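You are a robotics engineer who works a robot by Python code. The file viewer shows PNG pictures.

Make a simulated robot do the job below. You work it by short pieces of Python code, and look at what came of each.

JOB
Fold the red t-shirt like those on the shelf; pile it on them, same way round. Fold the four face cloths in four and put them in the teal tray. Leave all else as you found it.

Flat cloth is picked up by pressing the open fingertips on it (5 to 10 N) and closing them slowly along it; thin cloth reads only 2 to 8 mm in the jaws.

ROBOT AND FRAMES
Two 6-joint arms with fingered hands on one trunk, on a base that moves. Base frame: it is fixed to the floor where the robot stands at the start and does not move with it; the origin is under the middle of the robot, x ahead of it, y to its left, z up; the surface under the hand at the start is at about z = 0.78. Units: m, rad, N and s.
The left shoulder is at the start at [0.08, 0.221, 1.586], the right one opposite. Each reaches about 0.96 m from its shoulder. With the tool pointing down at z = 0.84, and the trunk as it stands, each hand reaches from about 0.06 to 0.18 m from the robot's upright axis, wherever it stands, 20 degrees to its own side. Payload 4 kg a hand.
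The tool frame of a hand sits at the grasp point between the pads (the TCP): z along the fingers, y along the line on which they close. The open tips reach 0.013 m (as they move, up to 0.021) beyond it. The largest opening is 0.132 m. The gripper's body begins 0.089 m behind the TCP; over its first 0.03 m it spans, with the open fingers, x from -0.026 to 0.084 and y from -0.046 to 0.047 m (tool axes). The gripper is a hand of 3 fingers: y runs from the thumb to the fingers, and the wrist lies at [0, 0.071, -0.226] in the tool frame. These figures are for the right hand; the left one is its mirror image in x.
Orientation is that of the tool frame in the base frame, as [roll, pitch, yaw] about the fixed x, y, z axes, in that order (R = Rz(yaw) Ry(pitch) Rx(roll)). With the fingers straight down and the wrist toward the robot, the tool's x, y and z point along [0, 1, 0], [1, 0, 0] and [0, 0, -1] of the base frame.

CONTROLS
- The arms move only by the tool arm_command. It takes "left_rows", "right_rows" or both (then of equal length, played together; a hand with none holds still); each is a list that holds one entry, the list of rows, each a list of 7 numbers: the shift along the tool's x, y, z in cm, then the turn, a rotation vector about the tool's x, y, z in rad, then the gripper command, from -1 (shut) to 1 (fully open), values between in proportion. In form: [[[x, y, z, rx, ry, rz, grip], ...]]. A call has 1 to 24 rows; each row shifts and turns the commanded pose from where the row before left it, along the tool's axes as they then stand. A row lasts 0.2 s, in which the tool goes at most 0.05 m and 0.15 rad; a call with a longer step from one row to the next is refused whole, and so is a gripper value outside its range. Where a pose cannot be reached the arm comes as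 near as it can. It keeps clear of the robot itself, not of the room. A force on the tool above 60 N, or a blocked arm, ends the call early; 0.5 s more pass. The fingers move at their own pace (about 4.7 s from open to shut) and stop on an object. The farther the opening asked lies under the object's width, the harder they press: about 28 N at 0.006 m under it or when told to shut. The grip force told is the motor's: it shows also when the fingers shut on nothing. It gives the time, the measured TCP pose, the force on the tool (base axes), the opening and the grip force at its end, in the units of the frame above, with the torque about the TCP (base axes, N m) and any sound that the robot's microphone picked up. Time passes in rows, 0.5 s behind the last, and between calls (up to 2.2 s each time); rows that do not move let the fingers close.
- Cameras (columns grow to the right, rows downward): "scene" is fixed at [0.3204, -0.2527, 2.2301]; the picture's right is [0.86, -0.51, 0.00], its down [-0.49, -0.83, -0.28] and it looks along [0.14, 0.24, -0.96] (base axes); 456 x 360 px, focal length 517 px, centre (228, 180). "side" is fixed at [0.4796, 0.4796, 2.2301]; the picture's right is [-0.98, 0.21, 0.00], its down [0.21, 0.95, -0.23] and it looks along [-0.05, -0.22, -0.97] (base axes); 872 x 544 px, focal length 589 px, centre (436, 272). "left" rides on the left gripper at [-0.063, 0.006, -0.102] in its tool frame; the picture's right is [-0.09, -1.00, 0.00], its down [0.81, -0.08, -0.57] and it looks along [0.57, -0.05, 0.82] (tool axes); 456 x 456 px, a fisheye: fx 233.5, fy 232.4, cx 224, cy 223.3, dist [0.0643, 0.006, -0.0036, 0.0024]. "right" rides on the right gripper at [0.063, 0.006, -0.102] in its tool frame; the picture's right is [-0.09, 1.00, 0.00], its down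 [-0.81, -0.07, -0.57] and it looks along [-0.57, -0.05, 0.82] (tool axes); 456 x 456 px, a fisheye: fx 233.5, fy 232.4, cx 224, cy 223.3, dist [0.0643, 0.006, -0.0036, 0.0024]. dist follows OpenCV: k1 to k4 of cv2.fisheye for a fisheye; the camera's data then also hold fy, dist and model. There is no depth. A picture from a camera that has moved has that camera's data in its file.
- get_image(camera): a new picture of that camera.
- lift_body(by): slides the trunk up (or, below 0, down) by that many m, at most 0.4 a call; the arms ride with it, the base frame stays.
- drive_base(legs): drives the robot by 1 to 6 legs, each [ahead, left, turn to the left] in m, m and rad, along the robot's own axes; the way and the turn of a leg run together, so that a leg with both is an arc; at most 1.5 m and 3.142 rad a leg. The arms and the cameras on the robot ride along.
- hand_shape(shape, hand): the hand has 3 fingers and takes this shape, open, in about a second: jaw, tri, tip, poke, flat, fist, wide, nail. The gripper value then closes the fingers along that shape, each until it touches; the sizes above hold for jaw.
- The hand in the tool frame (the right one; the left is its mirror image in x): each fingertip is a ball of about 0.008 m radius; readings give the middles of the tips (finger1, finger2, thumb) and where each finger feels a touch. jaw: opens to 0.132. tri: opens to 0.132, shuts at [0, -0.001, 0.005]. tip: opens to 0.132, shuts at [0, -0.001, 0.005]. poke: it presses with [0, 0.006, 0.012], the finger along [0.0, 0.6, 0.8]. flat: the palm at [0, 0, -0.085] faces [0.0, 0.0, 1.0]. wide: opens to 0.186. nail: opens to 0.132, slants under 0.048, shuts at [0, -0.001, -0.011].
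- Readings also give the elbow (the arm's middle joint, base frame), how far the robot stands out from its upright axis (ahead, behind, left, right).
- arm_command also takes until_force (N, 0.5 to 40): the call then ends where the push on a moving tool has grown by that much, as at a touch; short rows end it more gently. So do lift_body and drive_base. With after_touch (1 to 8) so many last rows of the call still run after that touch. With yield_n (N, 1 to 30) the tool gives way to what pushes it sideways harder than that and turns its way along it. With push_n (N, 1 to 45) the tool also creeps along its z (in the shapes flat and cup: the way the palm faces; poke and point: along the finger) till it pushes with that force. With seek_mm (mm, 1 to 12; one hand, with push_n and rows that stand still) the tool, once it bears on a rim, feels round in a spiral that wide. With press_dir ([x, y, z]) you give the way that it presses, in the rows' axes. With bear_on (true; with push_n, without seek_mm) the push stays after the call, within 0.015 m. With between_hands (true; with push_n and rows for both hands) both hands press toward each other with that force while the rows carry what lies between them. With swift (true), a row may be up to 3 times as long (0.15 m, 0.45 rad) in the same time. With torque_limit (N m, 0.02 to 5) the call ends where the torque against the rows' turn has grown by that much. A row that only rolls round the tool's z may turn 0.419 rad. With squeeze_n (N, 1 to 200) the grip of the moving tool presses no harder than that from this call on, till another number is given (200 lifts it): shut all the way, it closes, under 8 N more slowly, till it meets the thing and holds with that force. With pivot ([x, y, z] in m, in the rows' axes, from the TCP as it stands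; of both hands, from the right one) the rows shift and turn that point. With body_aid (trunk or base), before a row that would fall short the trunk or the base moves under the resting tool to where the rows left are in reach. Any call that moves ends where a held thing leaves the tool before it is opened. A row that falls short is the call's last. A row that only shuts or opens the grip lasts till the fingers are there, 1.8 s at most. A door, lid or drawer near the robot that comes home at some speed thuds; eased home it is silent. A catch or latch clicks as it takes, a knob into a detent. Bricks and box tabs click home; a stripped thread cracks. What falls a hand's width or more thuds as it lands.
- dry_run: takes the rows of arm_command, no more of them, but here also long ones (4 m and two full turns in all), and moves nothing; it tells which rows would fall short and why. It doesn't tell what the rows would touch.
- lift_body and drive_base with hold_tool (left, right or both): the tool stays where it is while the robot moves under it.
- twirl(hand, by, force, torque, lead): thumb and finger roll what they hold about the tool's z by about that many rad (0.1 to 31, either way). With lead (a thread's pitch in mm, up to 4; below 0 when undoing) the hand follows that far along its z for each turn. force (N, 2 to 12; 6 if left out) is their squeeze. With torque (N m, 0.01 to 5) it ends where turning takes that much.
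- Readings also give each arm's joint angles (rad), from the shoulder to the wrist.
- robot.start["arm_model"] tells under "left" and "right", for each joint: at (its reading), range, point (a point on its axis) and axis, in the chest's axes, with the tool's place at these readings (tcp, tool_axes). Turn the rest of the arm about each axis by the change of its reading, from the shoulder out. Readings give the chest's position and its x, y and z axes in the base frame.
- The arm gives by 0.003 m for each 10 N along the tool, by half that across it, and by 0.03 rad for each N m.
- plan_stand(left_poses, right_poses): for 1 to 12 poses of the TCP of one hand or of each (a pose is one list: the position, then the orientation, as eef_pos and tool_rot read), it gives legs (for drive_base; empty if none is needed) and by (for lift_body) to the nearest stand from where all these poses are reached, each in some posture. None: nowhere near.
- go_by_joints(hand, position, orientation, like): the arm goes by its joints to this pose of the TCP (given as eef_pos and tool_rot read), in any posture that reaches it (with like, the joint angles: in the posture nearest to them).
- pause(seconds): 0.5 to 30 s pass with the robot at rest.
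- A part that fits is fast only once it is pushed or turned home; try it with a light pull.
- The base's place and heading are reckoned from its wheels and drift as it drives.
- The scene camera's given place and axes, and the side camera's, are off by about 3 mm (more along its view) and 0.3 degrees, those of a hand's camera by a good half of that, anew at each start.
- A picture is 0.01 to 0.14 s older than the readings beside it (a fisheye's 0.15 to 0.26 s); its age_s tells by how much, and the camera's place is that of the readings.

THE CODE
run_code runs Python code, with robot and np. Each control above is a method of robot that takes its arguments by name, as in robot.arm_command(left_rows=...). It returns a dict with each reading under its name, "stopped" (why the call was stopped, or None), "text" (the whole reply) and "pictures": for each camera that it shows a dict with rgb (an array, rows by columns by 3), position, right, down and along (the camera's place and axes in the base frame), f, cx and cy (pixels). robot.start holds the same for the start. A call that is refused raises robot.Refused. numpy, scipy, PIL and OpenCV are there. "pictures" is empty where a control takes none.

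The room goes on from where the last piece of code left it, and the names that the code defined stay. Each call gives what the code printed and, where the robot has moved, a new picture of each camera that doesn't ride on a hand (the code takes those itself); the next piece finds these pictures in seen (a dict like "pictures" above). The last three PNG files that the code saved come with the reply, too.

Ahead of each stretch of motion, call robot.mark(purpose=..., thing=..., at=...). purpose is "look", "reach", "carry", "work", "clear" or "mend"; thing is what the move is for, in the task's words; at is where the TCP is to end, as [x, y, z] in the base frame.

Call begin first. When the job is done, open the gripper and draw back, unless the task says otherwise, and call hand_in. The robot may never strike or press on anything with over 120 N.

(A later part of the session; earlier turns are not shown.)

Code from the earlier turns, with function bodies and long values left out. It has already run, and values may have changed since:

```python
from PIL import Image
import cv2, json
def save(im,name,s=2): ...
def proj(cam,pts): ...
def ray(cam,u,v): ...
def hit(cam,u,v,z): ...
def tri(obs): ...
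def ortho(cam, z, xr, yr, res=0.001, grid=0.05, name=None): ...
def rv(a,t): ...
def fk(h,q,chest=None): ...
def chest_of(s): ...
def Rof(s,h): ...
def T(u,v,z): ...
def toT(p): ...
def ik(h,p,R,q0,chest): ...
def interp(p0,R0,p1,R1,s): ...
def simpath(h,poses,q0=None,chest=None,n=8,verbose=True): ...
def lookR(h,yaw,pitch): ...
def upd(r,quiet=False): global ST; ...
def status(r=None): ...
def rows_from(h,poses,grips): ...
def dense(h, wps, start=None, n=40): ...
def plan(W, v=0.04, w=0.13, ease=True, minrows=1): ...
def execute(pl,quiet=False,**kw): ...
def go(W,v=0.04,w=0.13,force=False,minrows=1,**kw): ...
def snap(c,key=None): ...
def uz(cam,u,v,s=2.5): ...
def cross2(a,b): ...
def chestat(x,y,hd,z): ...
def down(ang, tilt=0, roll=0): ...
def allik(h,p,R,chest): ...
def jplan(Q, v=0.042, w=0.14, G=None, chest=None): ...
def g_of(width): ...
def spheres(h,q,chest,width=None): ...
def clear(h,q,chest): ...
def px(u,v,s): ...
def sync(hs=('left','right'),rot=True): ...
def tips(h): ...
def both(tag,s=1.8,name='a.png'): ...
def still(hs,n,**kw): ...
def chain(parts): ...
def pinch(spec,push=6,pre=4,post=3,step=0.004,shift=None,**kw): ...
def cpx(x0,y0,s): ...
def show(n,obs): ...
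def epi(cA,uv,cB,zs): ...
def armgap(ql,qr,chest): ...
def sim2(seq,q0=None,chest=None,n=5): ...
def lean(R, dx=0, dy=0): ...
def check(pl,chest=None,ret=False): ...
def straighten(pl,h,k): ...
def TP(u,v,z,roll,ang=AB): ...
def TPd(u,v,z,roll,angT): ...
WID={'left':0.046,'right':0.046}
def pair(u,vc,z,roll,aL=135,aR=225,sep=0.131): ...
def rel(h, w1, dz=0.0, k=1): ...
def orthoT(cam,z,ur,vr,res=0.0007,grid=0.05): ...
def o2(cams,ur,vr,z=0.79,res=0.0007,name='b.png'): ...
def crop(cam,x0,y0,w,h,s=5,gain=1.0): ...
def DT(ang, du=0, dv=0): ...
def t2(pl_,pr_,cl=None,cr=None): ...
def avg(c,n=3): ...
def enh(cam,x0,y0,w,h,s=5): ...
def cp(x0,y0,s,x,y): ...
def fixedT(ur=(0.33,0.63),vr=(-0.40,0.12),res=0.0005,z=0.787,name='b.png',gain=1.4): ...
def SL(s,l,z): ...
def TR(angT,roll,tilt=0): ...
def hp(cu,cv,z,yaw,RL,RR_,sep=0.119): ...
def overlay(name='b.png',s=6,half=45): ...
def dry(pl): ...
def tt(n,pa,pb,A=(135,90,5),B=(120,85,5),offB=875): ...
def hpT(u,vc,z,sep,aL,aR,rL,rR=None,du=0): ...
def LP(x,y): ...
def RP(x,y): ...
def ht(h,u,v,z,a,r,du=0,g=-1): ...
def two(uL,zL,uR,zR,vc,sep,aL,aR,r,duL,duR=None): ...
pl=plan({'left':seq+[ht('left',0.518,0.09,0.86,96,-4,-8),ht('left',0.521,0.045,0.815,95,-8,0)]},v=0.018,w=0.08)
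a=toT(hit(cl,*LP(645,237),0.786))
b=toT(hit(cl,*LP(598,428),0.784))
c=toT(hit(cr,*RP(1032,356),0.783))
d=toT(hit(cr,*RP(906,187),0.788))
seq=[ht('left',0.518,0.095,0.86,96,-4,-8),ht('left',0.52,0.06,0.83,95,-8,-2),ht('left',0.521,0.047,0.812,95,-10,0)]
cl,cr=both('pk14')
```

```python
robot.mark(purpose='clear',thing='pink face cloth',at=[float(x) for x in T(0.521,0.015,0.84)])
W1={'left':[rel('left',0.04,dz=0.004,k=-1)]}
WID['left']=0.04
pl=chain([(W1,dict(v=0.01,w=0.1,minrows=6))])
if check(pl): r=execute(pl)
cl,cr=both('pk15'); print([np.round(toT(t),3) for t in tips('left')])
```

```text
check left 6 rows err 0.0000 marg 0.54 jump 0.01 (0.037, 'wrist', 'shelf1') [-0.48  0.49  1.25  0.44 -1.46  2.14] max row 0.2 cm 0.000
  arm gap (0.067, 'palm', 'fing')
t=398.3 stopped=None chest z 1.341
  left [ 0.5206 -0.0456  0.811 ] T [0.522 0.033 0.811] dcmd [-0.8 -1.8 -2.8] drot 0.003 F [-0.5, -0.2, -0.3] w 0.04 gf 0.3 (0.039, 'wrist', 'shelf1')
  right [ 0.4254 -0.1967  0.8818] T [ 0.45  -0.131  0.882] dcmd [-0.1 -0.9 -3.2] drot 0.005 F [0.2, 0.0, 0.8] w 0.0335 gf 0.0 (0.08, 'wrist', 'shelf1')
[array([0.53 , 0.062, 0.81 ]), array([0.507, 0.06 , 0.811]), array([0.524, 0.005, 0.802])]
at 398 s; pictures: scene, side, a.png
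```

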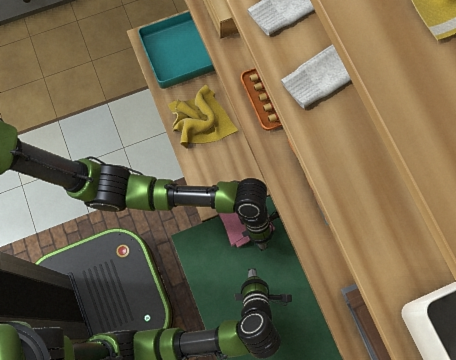

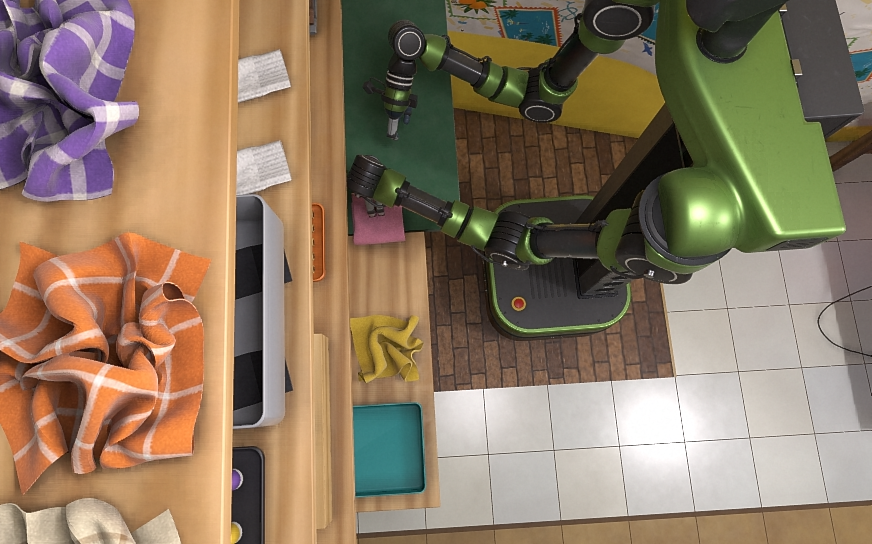

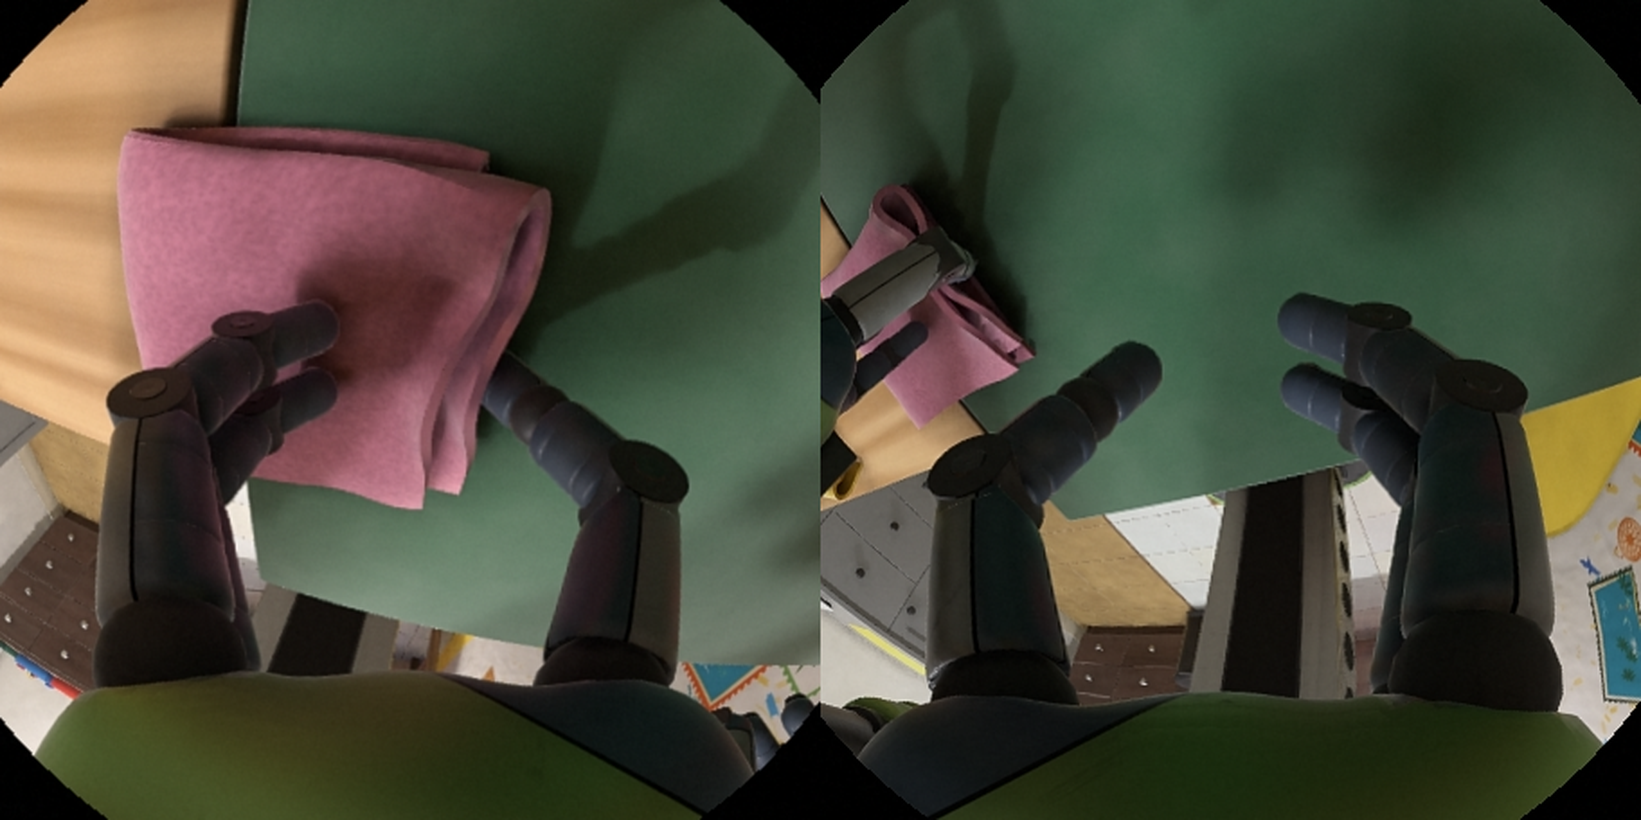

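```python
W1={'left':[rel('left',0.06,dz=0.002,k=-1)]}
p1,R1,g1=W1['left'][0]
W2={'left':[(p1+T(0,-0.003,0.03)-T(0,0,0),R1,g1),ht('left',0.517,0.08,0.858,94,-2,-3,g_of(0.05)),ht('left',0.514,0.132,0.845,92,4,-2,g_of(0.04))]}
WID['left']=0.06
pl=chain([(W1,dict(v=0.01,w=0.1,minrows=4)),(W2,dict(v=0.02,w=0.1))])
if check(pl): r=execute(pl)
cl,cr=both('pk16'); print([np.round(toT(t),3) for t in tips('left')])
o2([cl,cr],(0.40,0.64),(-0.04,0.22),z=0.792,res=0.0004)
fixedT((0.40,0.62),(-0.04,0.22),res=0.0005,z=0.792,name='c.png')
```

```text
check left 13 rows err 0.0000 marg 0.39 jump 0.08 (0.008, 'wrist', 'shelf1') [-0.22  0.31  1.58  0.74 -1.62  1.93] max row 1.8 cm 0.046
  arm gap (0.058, 'palm', 'fing')
t=401.5 stopped=None chest z 1.341
  left [0.5276 0.0534 0.8424] T [0.514 0.132 0.842] dcmd [-0.4 -0.3 -2.6] drot 0.004 F [-1.6, -1.1, -0.3] w 0.0389 gf 0.1 (0.03, 'wrist', 'shelf1')
  right [ 0.4255 -0.1964  0.8819] T [ 0.45  -0.131  0.882] dcmd [-0.  -0.6 -3.1] drot 0.005 F [0.5, 0.0, 0.8] w 0.0335 gf 0.1 (0.08, 'wrist', 'shelf1')
[array([0.525, 0.16 , 0.834]), array([0.501, 0.159, 0.834]), array([0.515, 0.102, 0.84 ])]
at 401 s; pictures: scene, side, a.png, b.png, c.png
```

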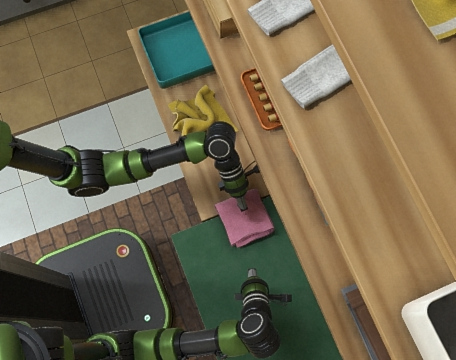

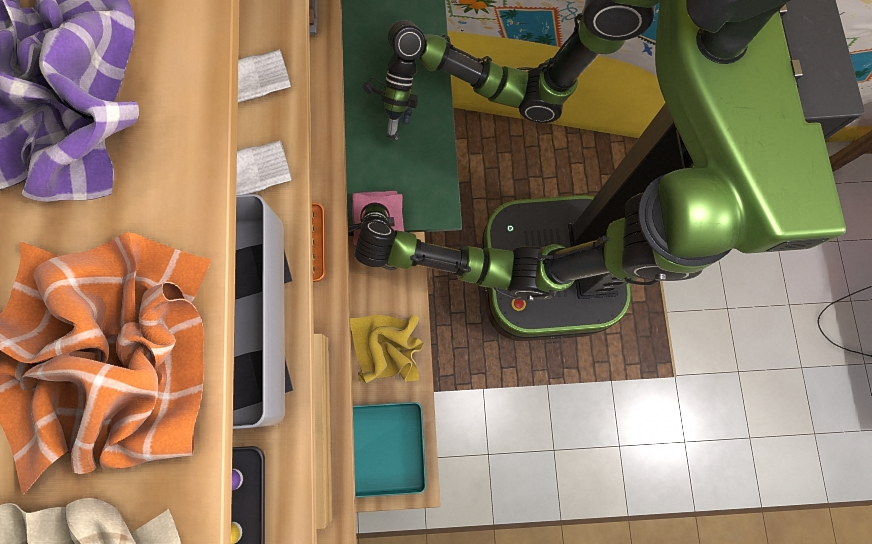

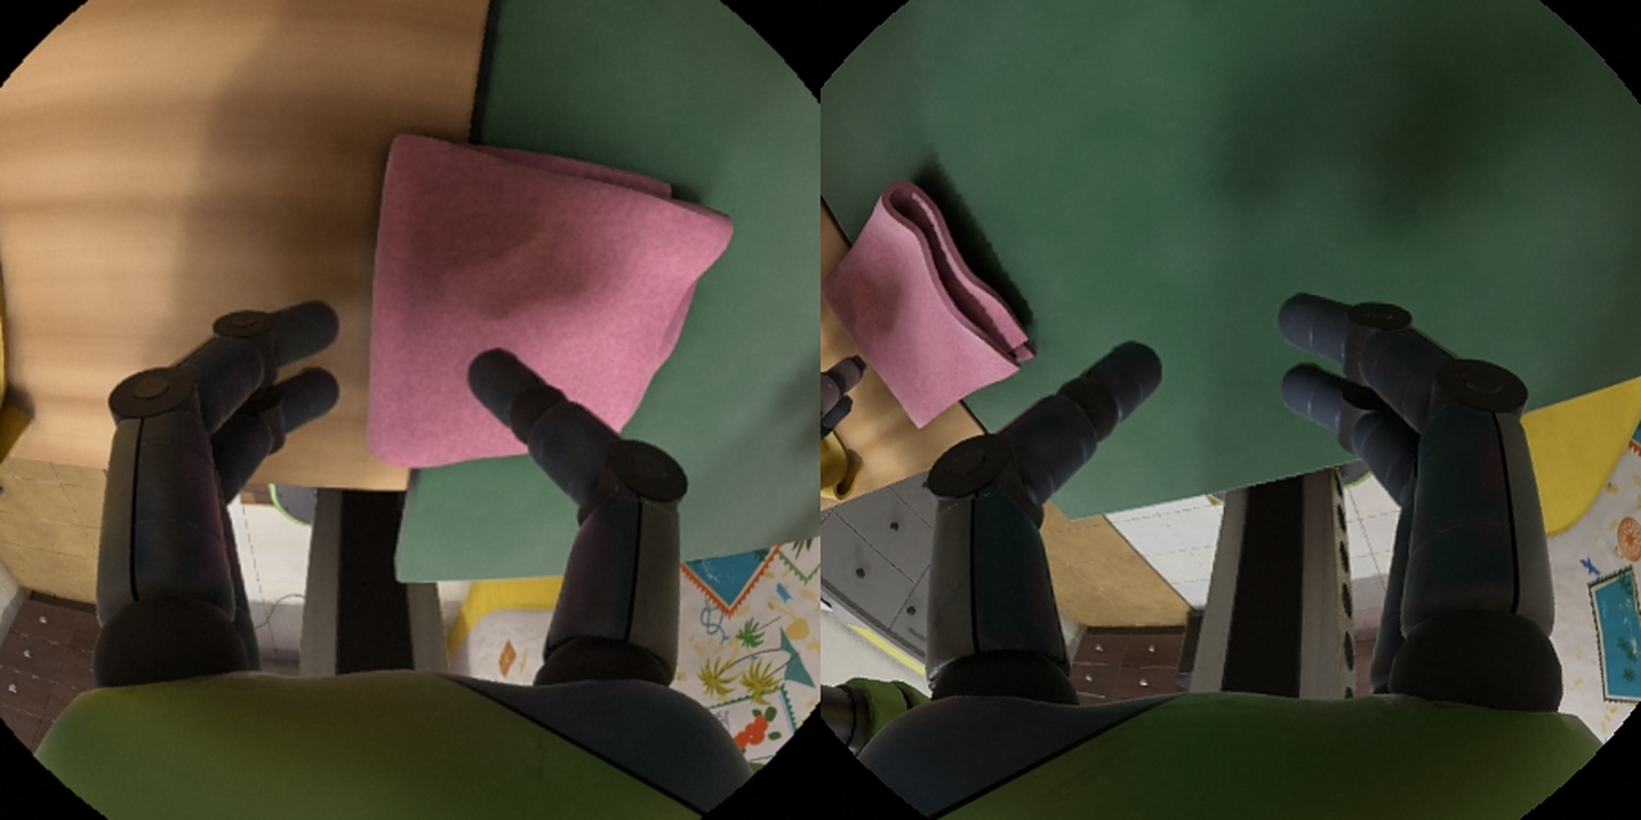

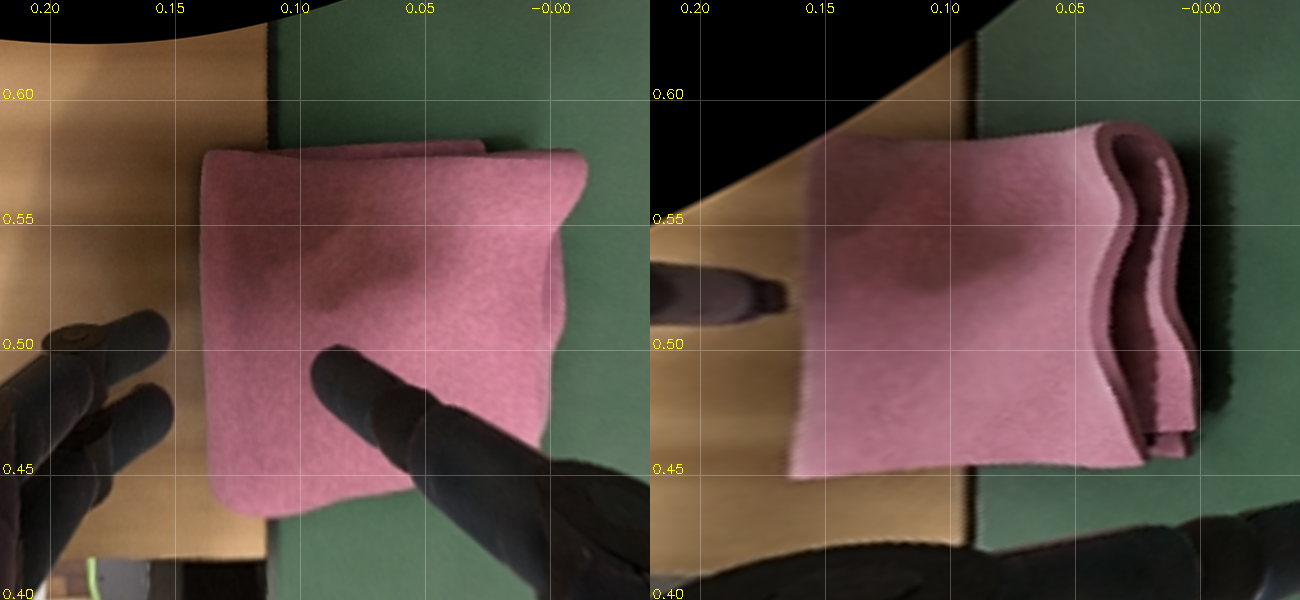

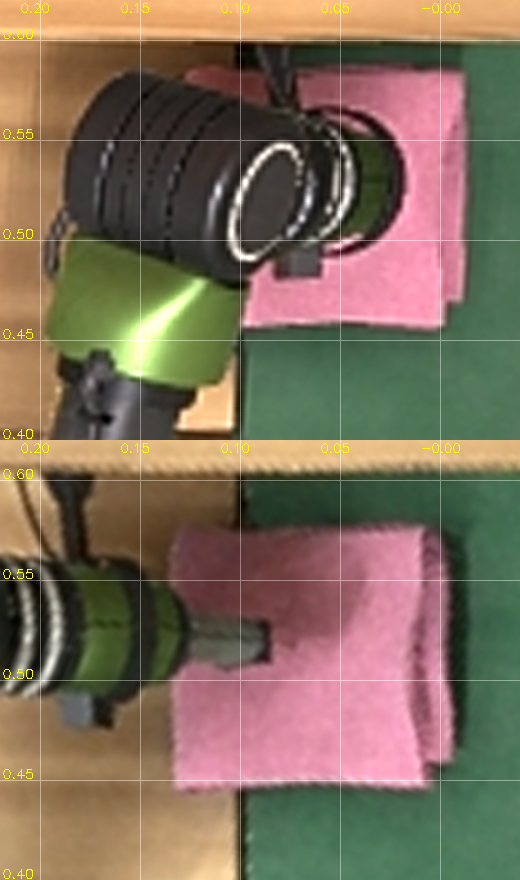

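```python
WID['left']=0.04
W={'left':[ht('left',0.513,0.125,0.812,91,10,0,g_of(0.04))]}
robot.mark(purpose='reach',thing='pink face cloth',at=[float(x) for x in W['left'][-1][0]])
r=go(W,v=0.012,w=0.06); print([np.round(toT(t),3) for t in tips('left')])
c0=snap('left','L17')
r=pinch({'left':-0.6},push=7,pre=5)
cl,cr=both('pk18'); save(c0['rgb'],'b.png',1.6)
```

```text
check left 4 rows err 0.0000 marg 0.40 jump 0.04 (0.033, 'wrist', 'shelf1') [-0.18  0.31  1.45  0.85 -1.56  1.83] max row 1.1 cm 0.037
  arm gap (0.157, 'fing', 'fing')
t=402.8 stopped=None chest z 1.341
  left [0.5259 0.0466 0.8095] T [0.513 0.125 0.81 ] dcmd [-0.  -0.3 -2.5] drot 0.005 F [-1.4, -0.8, 0.1] w 0.0392 gf 0.0 (0.067, 'wrist', 'shelf1')
  right [ 0.4255 -0.1964  0.8819] T [ 0.45  -0.131  0.882] dcmd [-0.  -0.6 -3.1] drot 0.005 F [0.2, -0.2, 0.5] w 0.0335 gf 0.1 (0.08, 'wrist', 'shelf1')
[array([0.524, 0.152, 0.798]), array([0.501, 0.151, 0.8  ]), array([0.514, 0.095, 0.81 ])]
t=406.7 stopped=None chest z 1.341
  left [0.5245 0.0344 0.7998] T [0.513 0.112 0.8  ] dcmd [0. 0. 0.] drot 0.005 F [-0.6, 2.5, 6.0] w 0.0176 gf 28.3 (0.076, 'wrist', 'shelf1')
  right [ 0.4252 -0.196   0.8821] T [ 0.45  -0.13   0.882] dcmd [-0.3 -0.2 -2.9] drot 0.004 F [0.5, 0.0, 0.6] w 0.0335 gf 0.1 (0.08, 'wrist', 'shelf1')
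left [[-0.0119, 0.0119, 0.0025], [0.0125, 0.0124, 0.0033], [-0.0004, -0.0106, -0.0001]]
at 407 s; pictures: scene, side, a.png, b.png
```

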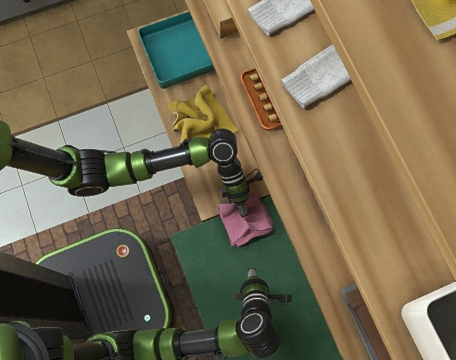

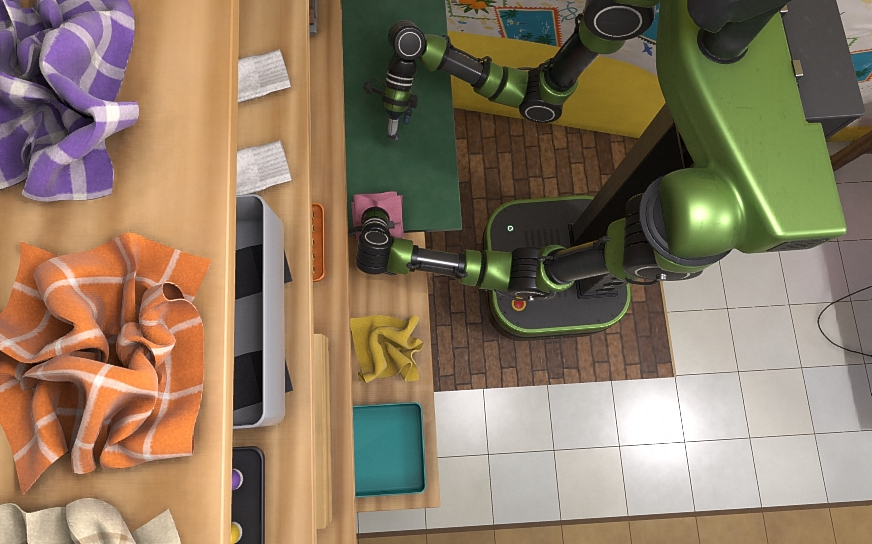

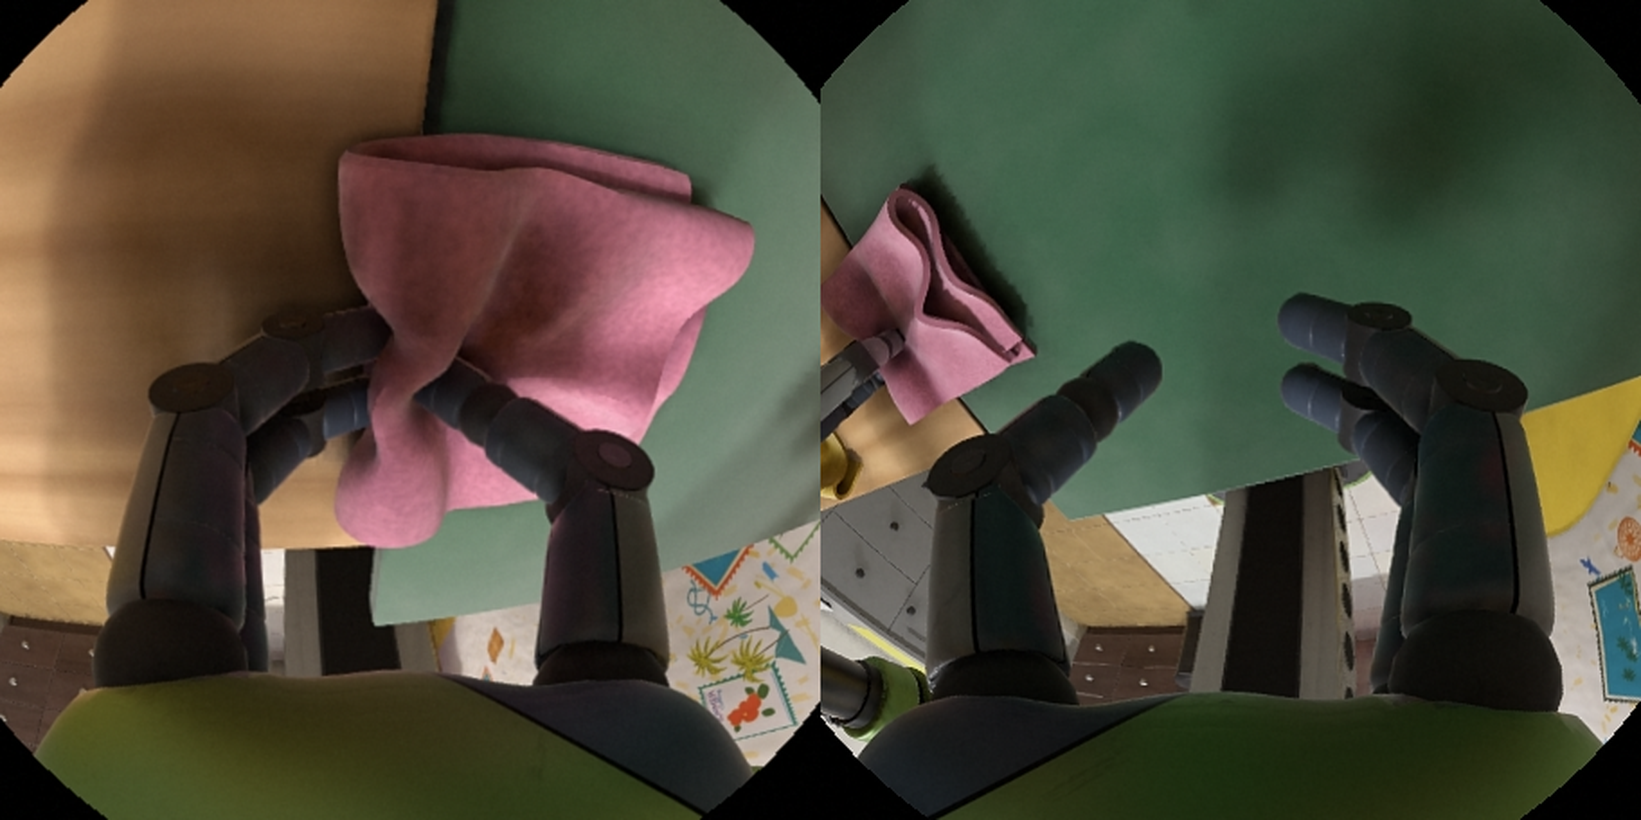

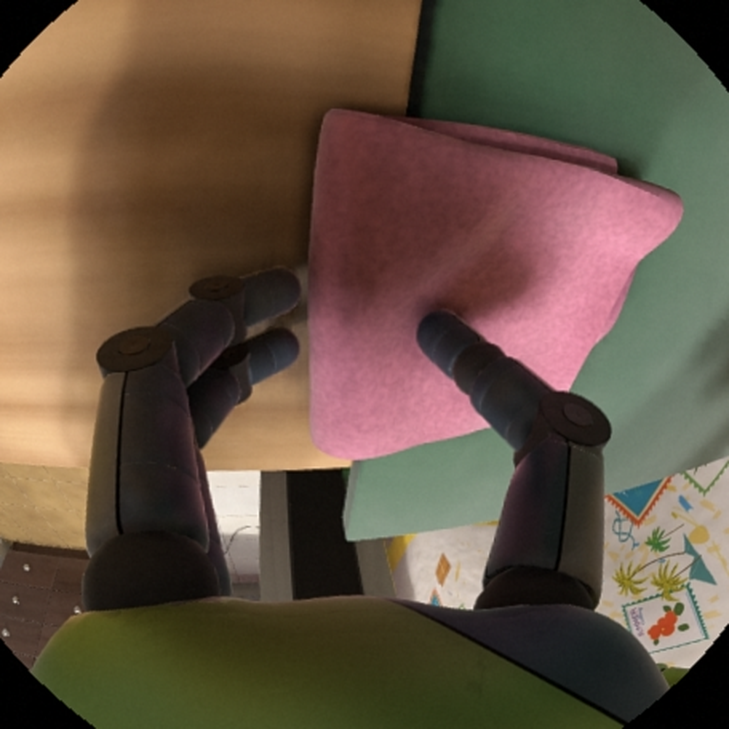

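```python
seq=[ht('left',0.511,0.112,0.84,91,12,-3),ht('left',0.50,0.125,0.90,95,18,-8),ht('left',0.48,0.19,0.955,112,25,-6),ht('left',0.47,0.29,0.975,135,30,0)]
robot.mark(purpose='carry',thing='pink face cloth',at=[float(x) for x in T(0.655,0.635,0.81)])
r=go({'left':seq},v=0.022,w=0.09)
cl,cr=both('pk19')
```

```text
check left 15 rows err 0.0000 marg 0.37 jump 0.08 (0.039, 'wrist', 'shelf1') [ 0.28 -0.    2.2   1.   -1.41  2.33] max row 2.1 cm 0.084
  arm gap (0.152, 'fing', 'fing')
t=411.0 stopped=None chest z 1.341
  left [0.5078 0.2145 0.972 ] T [0.47  0.288 0.972] dcmd [-0.3 -2.  -3. ] drot 0.006 F [-1.8, -2.7, -1.9] w 0.0166 gf 27.9 (0.085, 'cam', 'shelf1')
  right [ 0.4255 -0.196   0.882 ] T [ 0.45  -0.13   0.882] dcmd [-0.  -0.2 -3. ] drot 0.005 F [0.7, 0.3, 0.6] w 0.0335 gf 0.1 (0.08, 'wrist', 'shelf1')
at 411 s; pictures: scene, side, a.png
```

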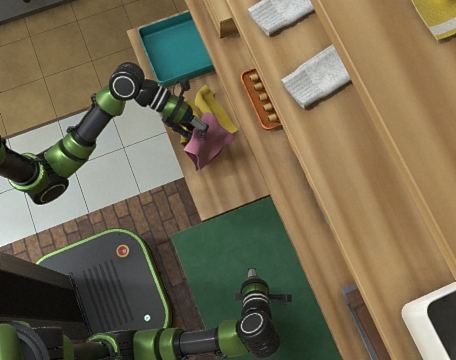

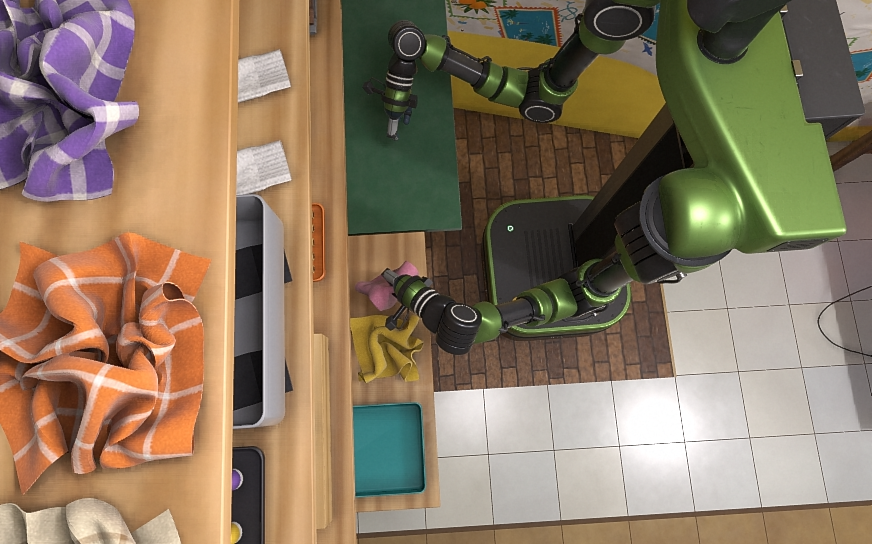

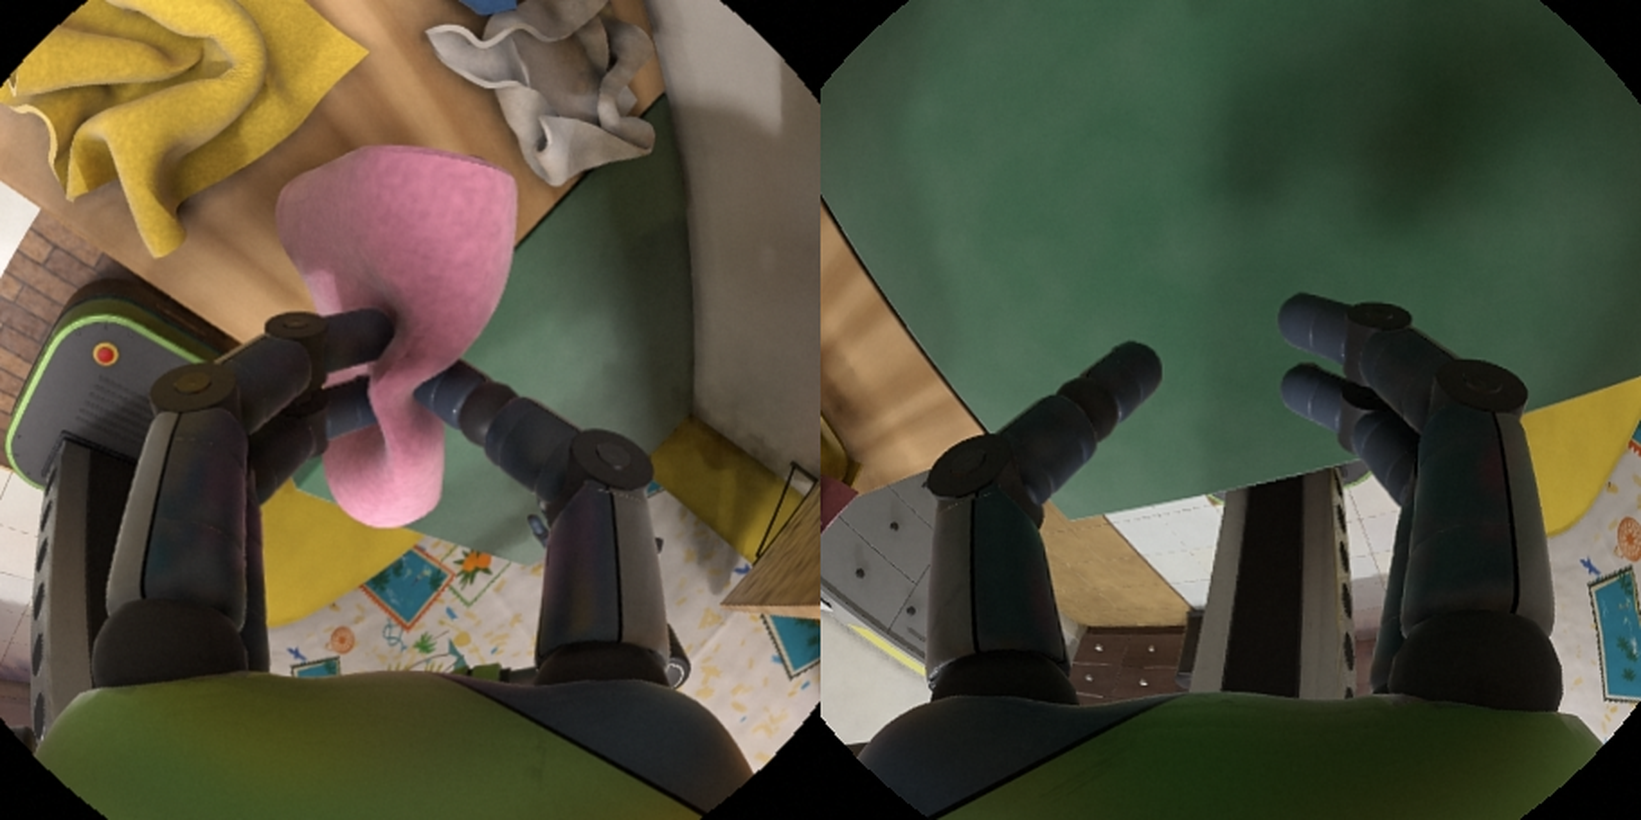

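```python
robot.mark(purpose='reach',thing='yellow face cloth',at=[float(x) for x in T(0.49,0.10,0.87)])
r=go({'right':[ht('right',0.49,0.10,0.87,262,45,-8,g_of(0.035))]},v=0.04,w=0.13)
cl,cr=both('pk20')
Image.fromarray(np.array(crop(cr,0,60,260,260,3.5,1.5))).save('b.png')
```

```text
check right 7 rows err 0.0000 marg 0.22 jump 0.11 (0.081, 'wrist', 'shelf1') [-0.03  0.08  1.61  1.48 -1.38  1.57] max row 3.9 cm 0.120
  arm gap (0.15, 'tip', 'tip')
t=412.9 stopped=None chest z 1.341
  left [0.5079 0.2152 0.9721] T [0.47  0.289 0.972] dcmd [-0.2 -1.3 -2.9] drot 0.006 F [-1.6, -2.5, -2.1] w 0.0166 gf 28.0 (0.085, 'cam', 'shelf1')
  right [0.4994 0.0254 0.8669] T [0.49  0.1   0.867] dcmd [-0.  -0.2 -3.1] drot 0.004 F [1.6, -0.5, 2.5] w 0.0335 gf 0.0 (0.124, 'palm', 'table')
at 413 s; pictures: scene, side, a.png, b.png
```

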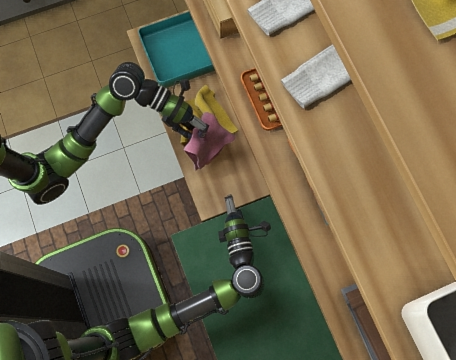

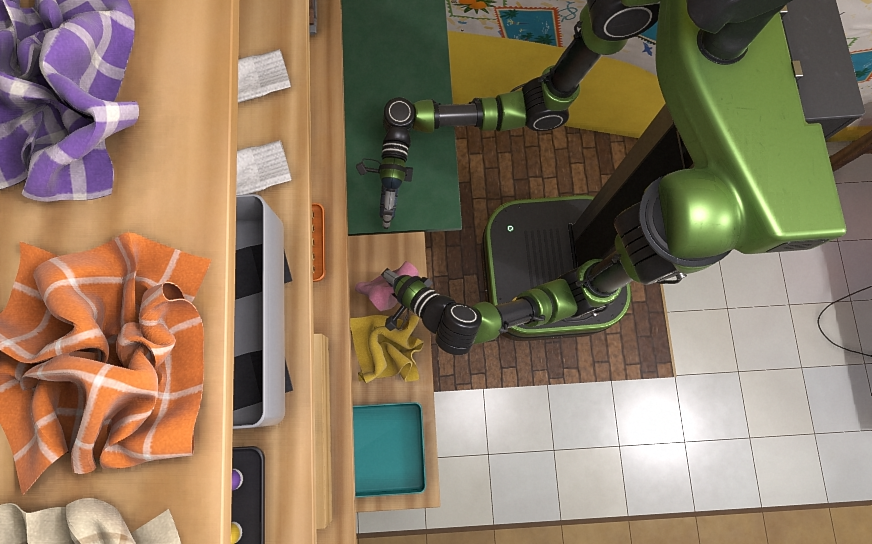

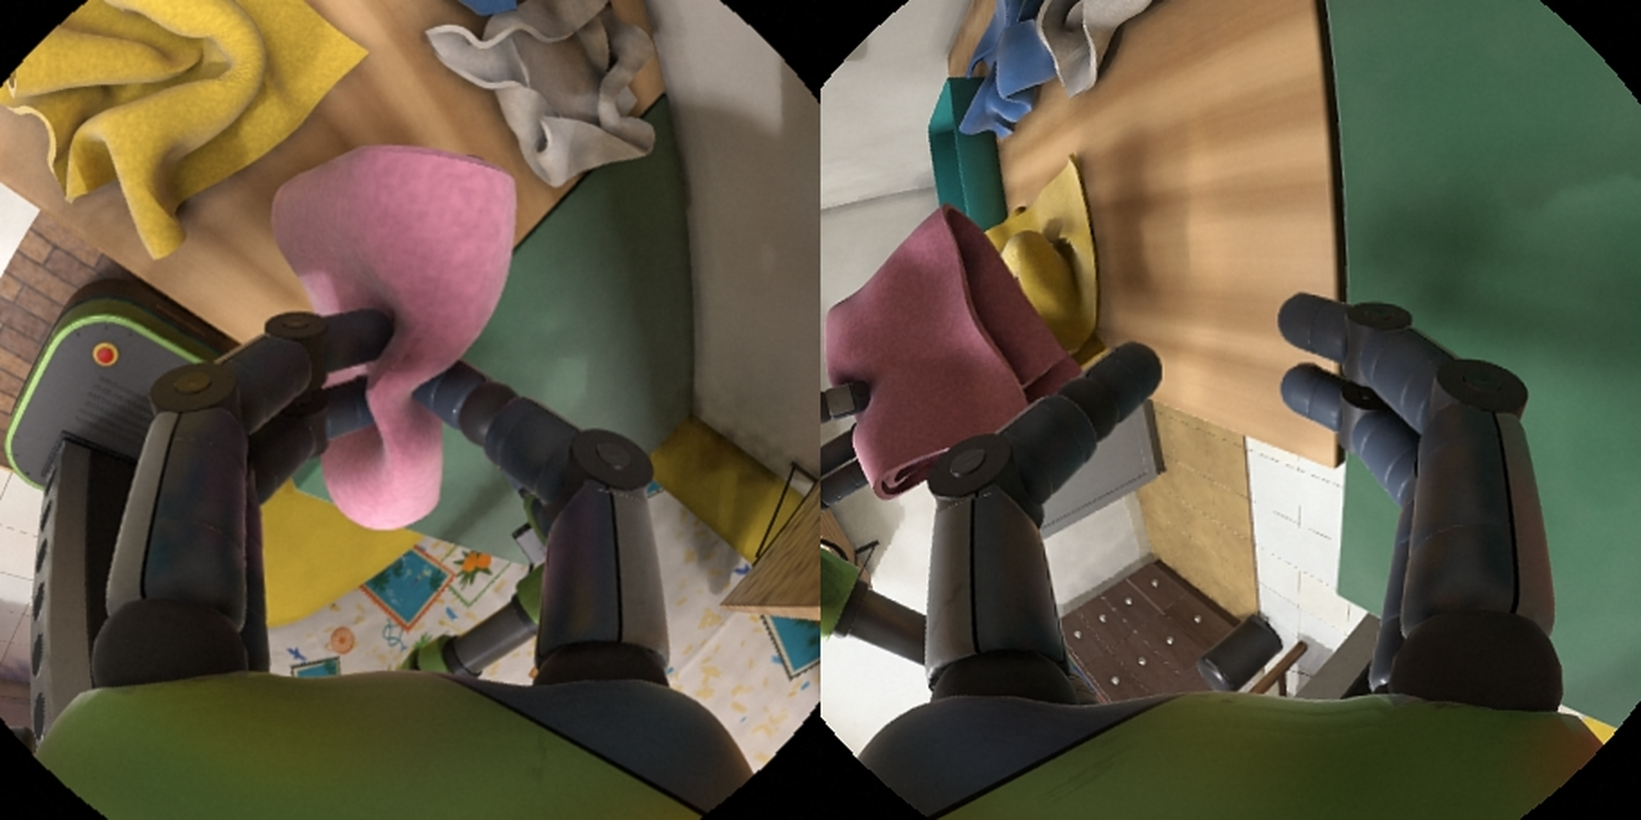

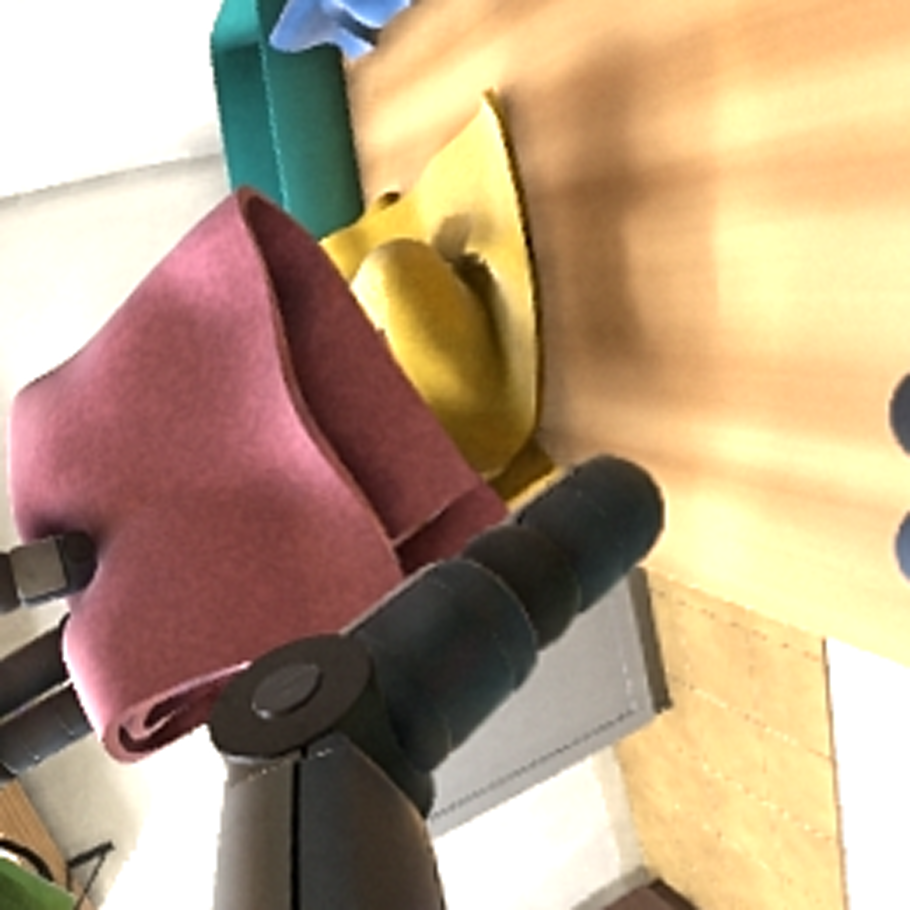

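```python
robot.mark(purpose='carry',thing='pink face cloth',at=[float(x) for x in T(0.655,0.635,0.81)])
seq=[ht('left',0.475,0.42,0.99,155,34,0),ht('left',0.50,0.56,0.99,175,40,0),ht('left',0.56,0.635,0.965,180,44,0)]
pl=plan({'left':seq+[ht('left',0.74,0.635,0.925,180,48,0),ht('left',0.70,0.635,0.86,180,38,0),ht('left',0.655,0.635,0.85,180,20,0)]},v=0.035,w=0.1); check(pl); dry(pl)
r=go({'left':seq},v=0.032,w=0.1)
cl,cr=both('pk21')
Image.fromarray(np.hstack([orthoT(cl,0.837,(0.38,0.86),(0.48,0.80),0.0006),orthoT(cl,0.785,(0.38,0.86),(0.48,0.80),0.0006)])).save('b.png')
```

```text
check left 23 rows err 0.0000 marg 0.35 jump 0.19 (0.049, 'wrist', 'shelf1') [ 0.56  0.59  1.06  0.71 -0.82  2.29] max row 3.4 cm 0.097
  arm gap (0.167, 'tip', 'tip')
dry: ['every row is in reach']
check left 13 rows err 0.0000 marg 0.35 jump 0.10 (0.076, 'palm', 'shelf1') [ 0.76  0.24  1.71  1.09 -0.9   2.17] max row 3.1 cm 0.084
  arm gap (0.166, 'tip', 'tip')
t=416.8 stopped=None chest z 1.341
  left [0.6484 0.5424 0.9618] T [0.56  0.633 0.962] dcmd [-0.3 -1.7 -3.2] drot 0.004 F [-1.5, -3.9, -2.7] w 0.0162 gf 27.8 (0.079, 'palm', 'shelf1')
  right [0.4994 0.0257 0.8672] T [0.49  0.1   0.867] dcmd [-0.   0.1 -2.8] drot 0.004 F [1.6, -0.3, 2.0] w 0.0335 gf 0.0 (0.124, 'palm', 'table')
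at 417 s; pictures: scene, side, a.png, b.png
```

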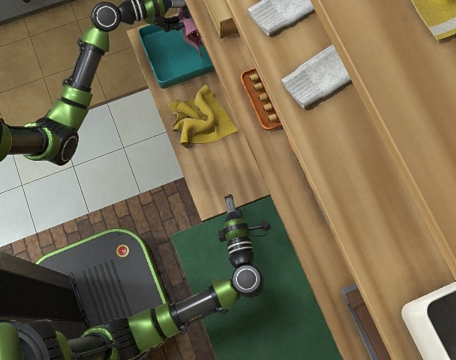

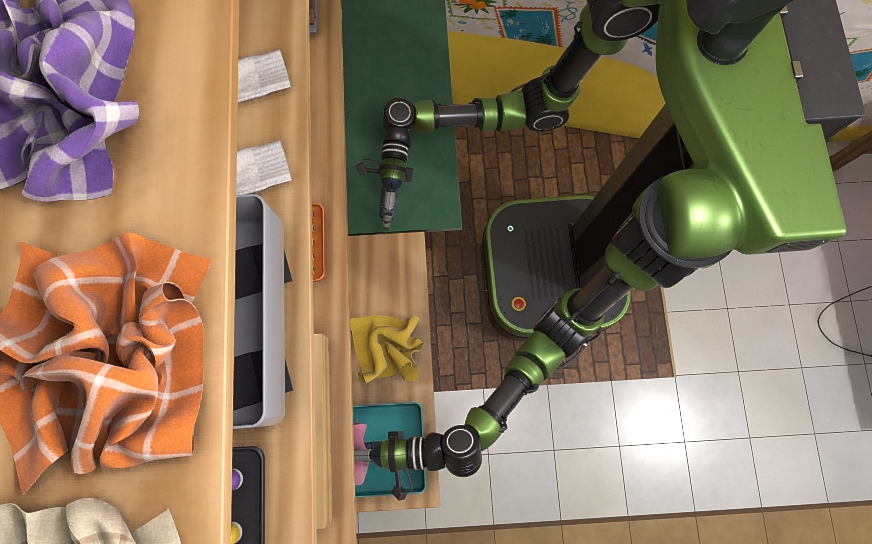

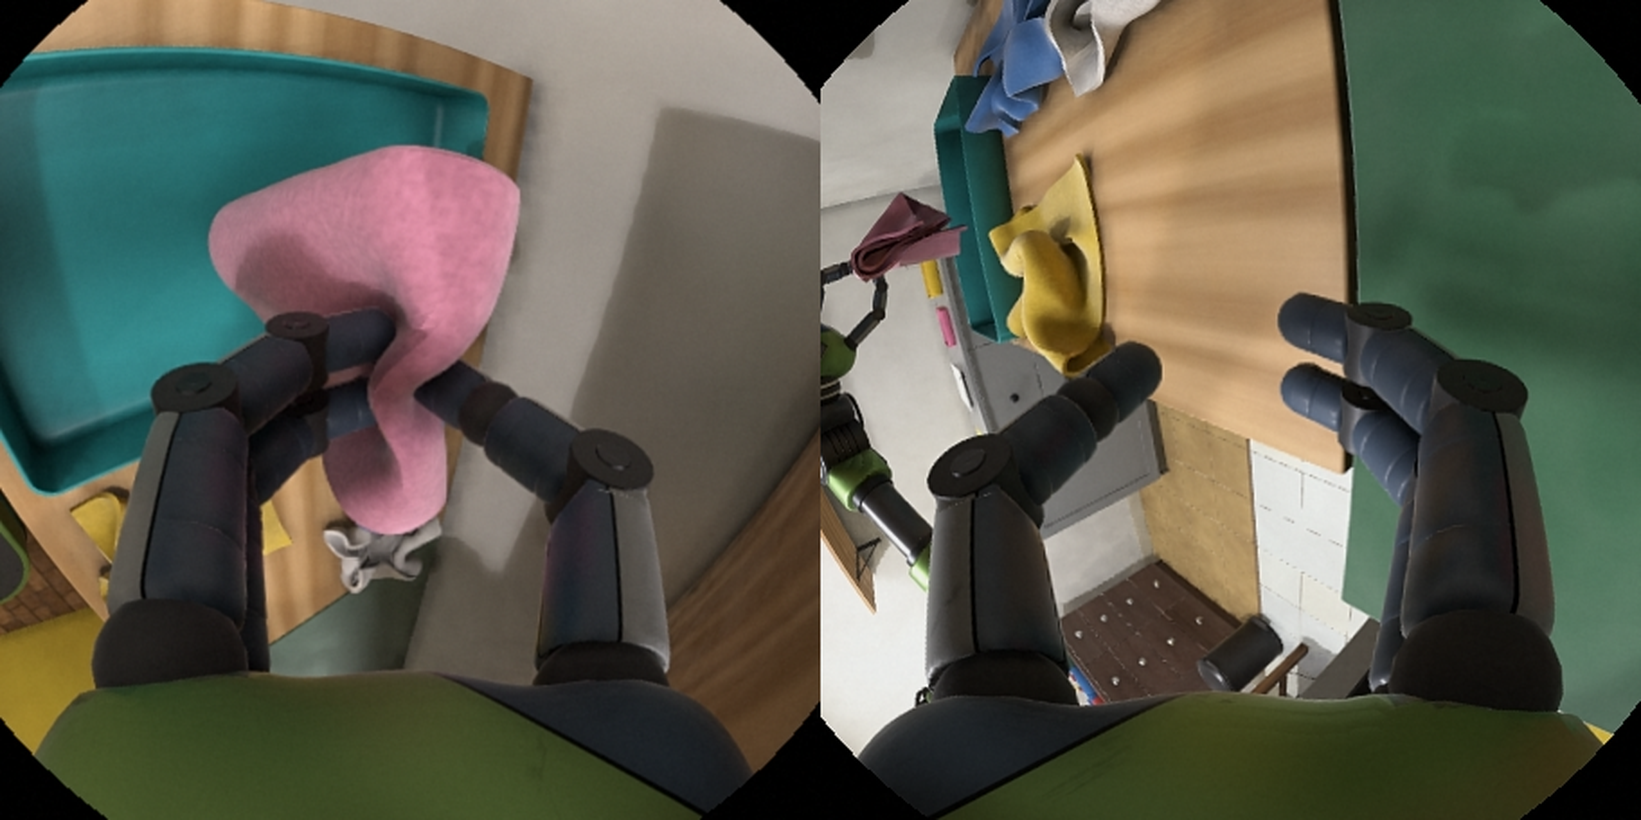

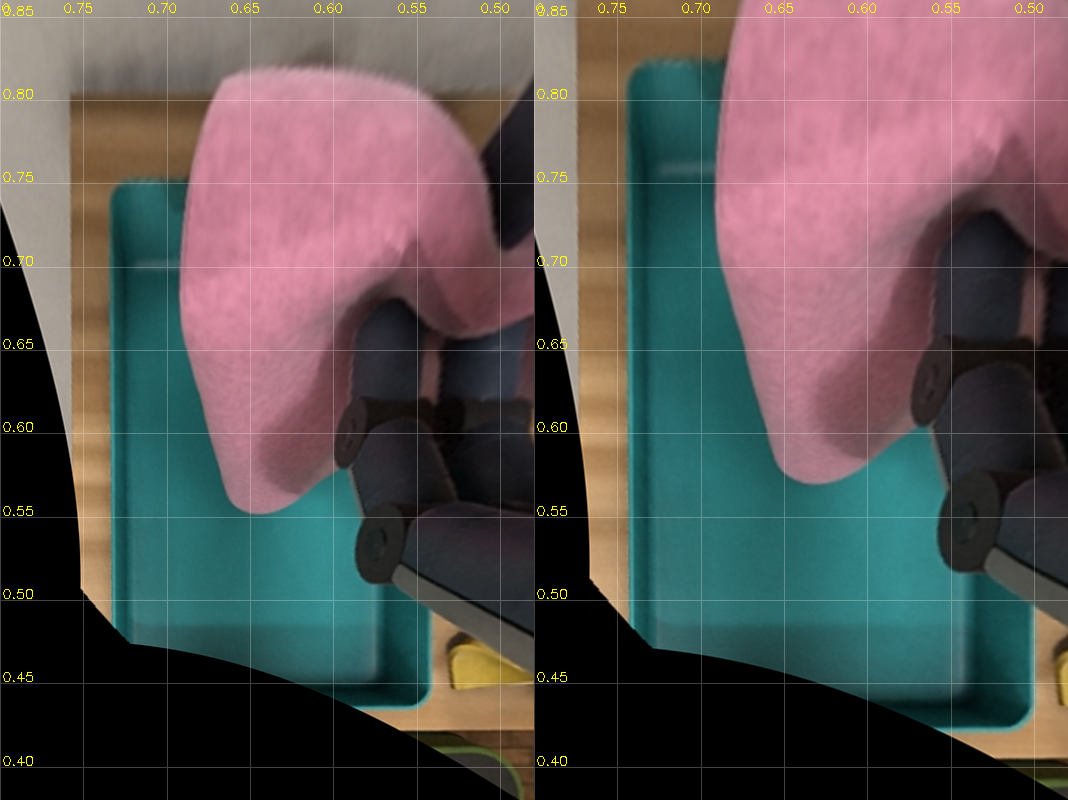

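```python
ca=avg('right',6)
Image.fromarray(np.array(crop(ca,0,90,100,90,9,2.0))).save('b.png')
def hitv(cam,x,y,v):
    o=toT(np.array(cam['position'])); w=toT(np.array(cam['position'])+ray(cam,x,y))-o; return o+w*(v-o[1])/w[1]
def hitu(cam,x,y,u):
    o=toT(np.array(cam['position'])); w=toT(np.array(cam['position'])+ray(cam,x,y))-o; return o+w*(u-o[0])/w[0]
def sideT(cam,v,ur,zr,res=0.0005,gain=1.0):
    us=np.arange(ur[0],ur[1],res); zs=np.arange(zr[1],zr[0],-res); U,Z=np.meshgrid(us,zs)
    o=T(0,0,0); eu=T(1,0,0)-o; ev=T(0,1,0)-o
    pts=o+U[...,None]*eu+v*ev+Z[...,None]*np.array([0,0,1.])
    uv=proj(cam,pts.reshape(-1,3)).reshape(U.shape+(2,)).astype(np.float32)
    im=np.ascontiguousarray(np.clip(cv2.remap(np.asarray(cam['rgb']).astype(np.float32),uv[...,0],uv[...,1],cv2.INTER_CUBIC)*gain,0,255).astype(np.uint8))
    for x in np.arange(np.ceil(ur[0]/.05)*.05,ur[1],.05):
        c=int((x-ur[0])/res); cv2.line(im,(c,0),(c,12),(255,255,0),1); cv2.putText(im,'%.2f'%x,(c+2,24),cv2.FONT_HERSHEY_SIMPLEX,0.45,(0,0,255),1)
    for z in np.arange(np.ceil(zr[0]/.05)*.05,zr[1],.05):
        r_=int((zr[1]-z)/res); cv2.line(im,(0,r_),(12,r_),(255,255,0),1); cv2.putText(im,'%.2f'%z,(14,r_+4),cv2.FONT_HERSHEY_SIMPLEX,0.45,(0,0,255),1)
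    return im
Image.fromarray(np.hstack([sideT(ca,0.575,(0.45,0.72),(0.78,1.02),0.0004,1.8),sideT(ca,0.69,(0.45,0.72),(0.78,1.02),0.0004,1.8)])).save('c.png')
```

```text
at 417 s; pictures: b.png, c.png
```

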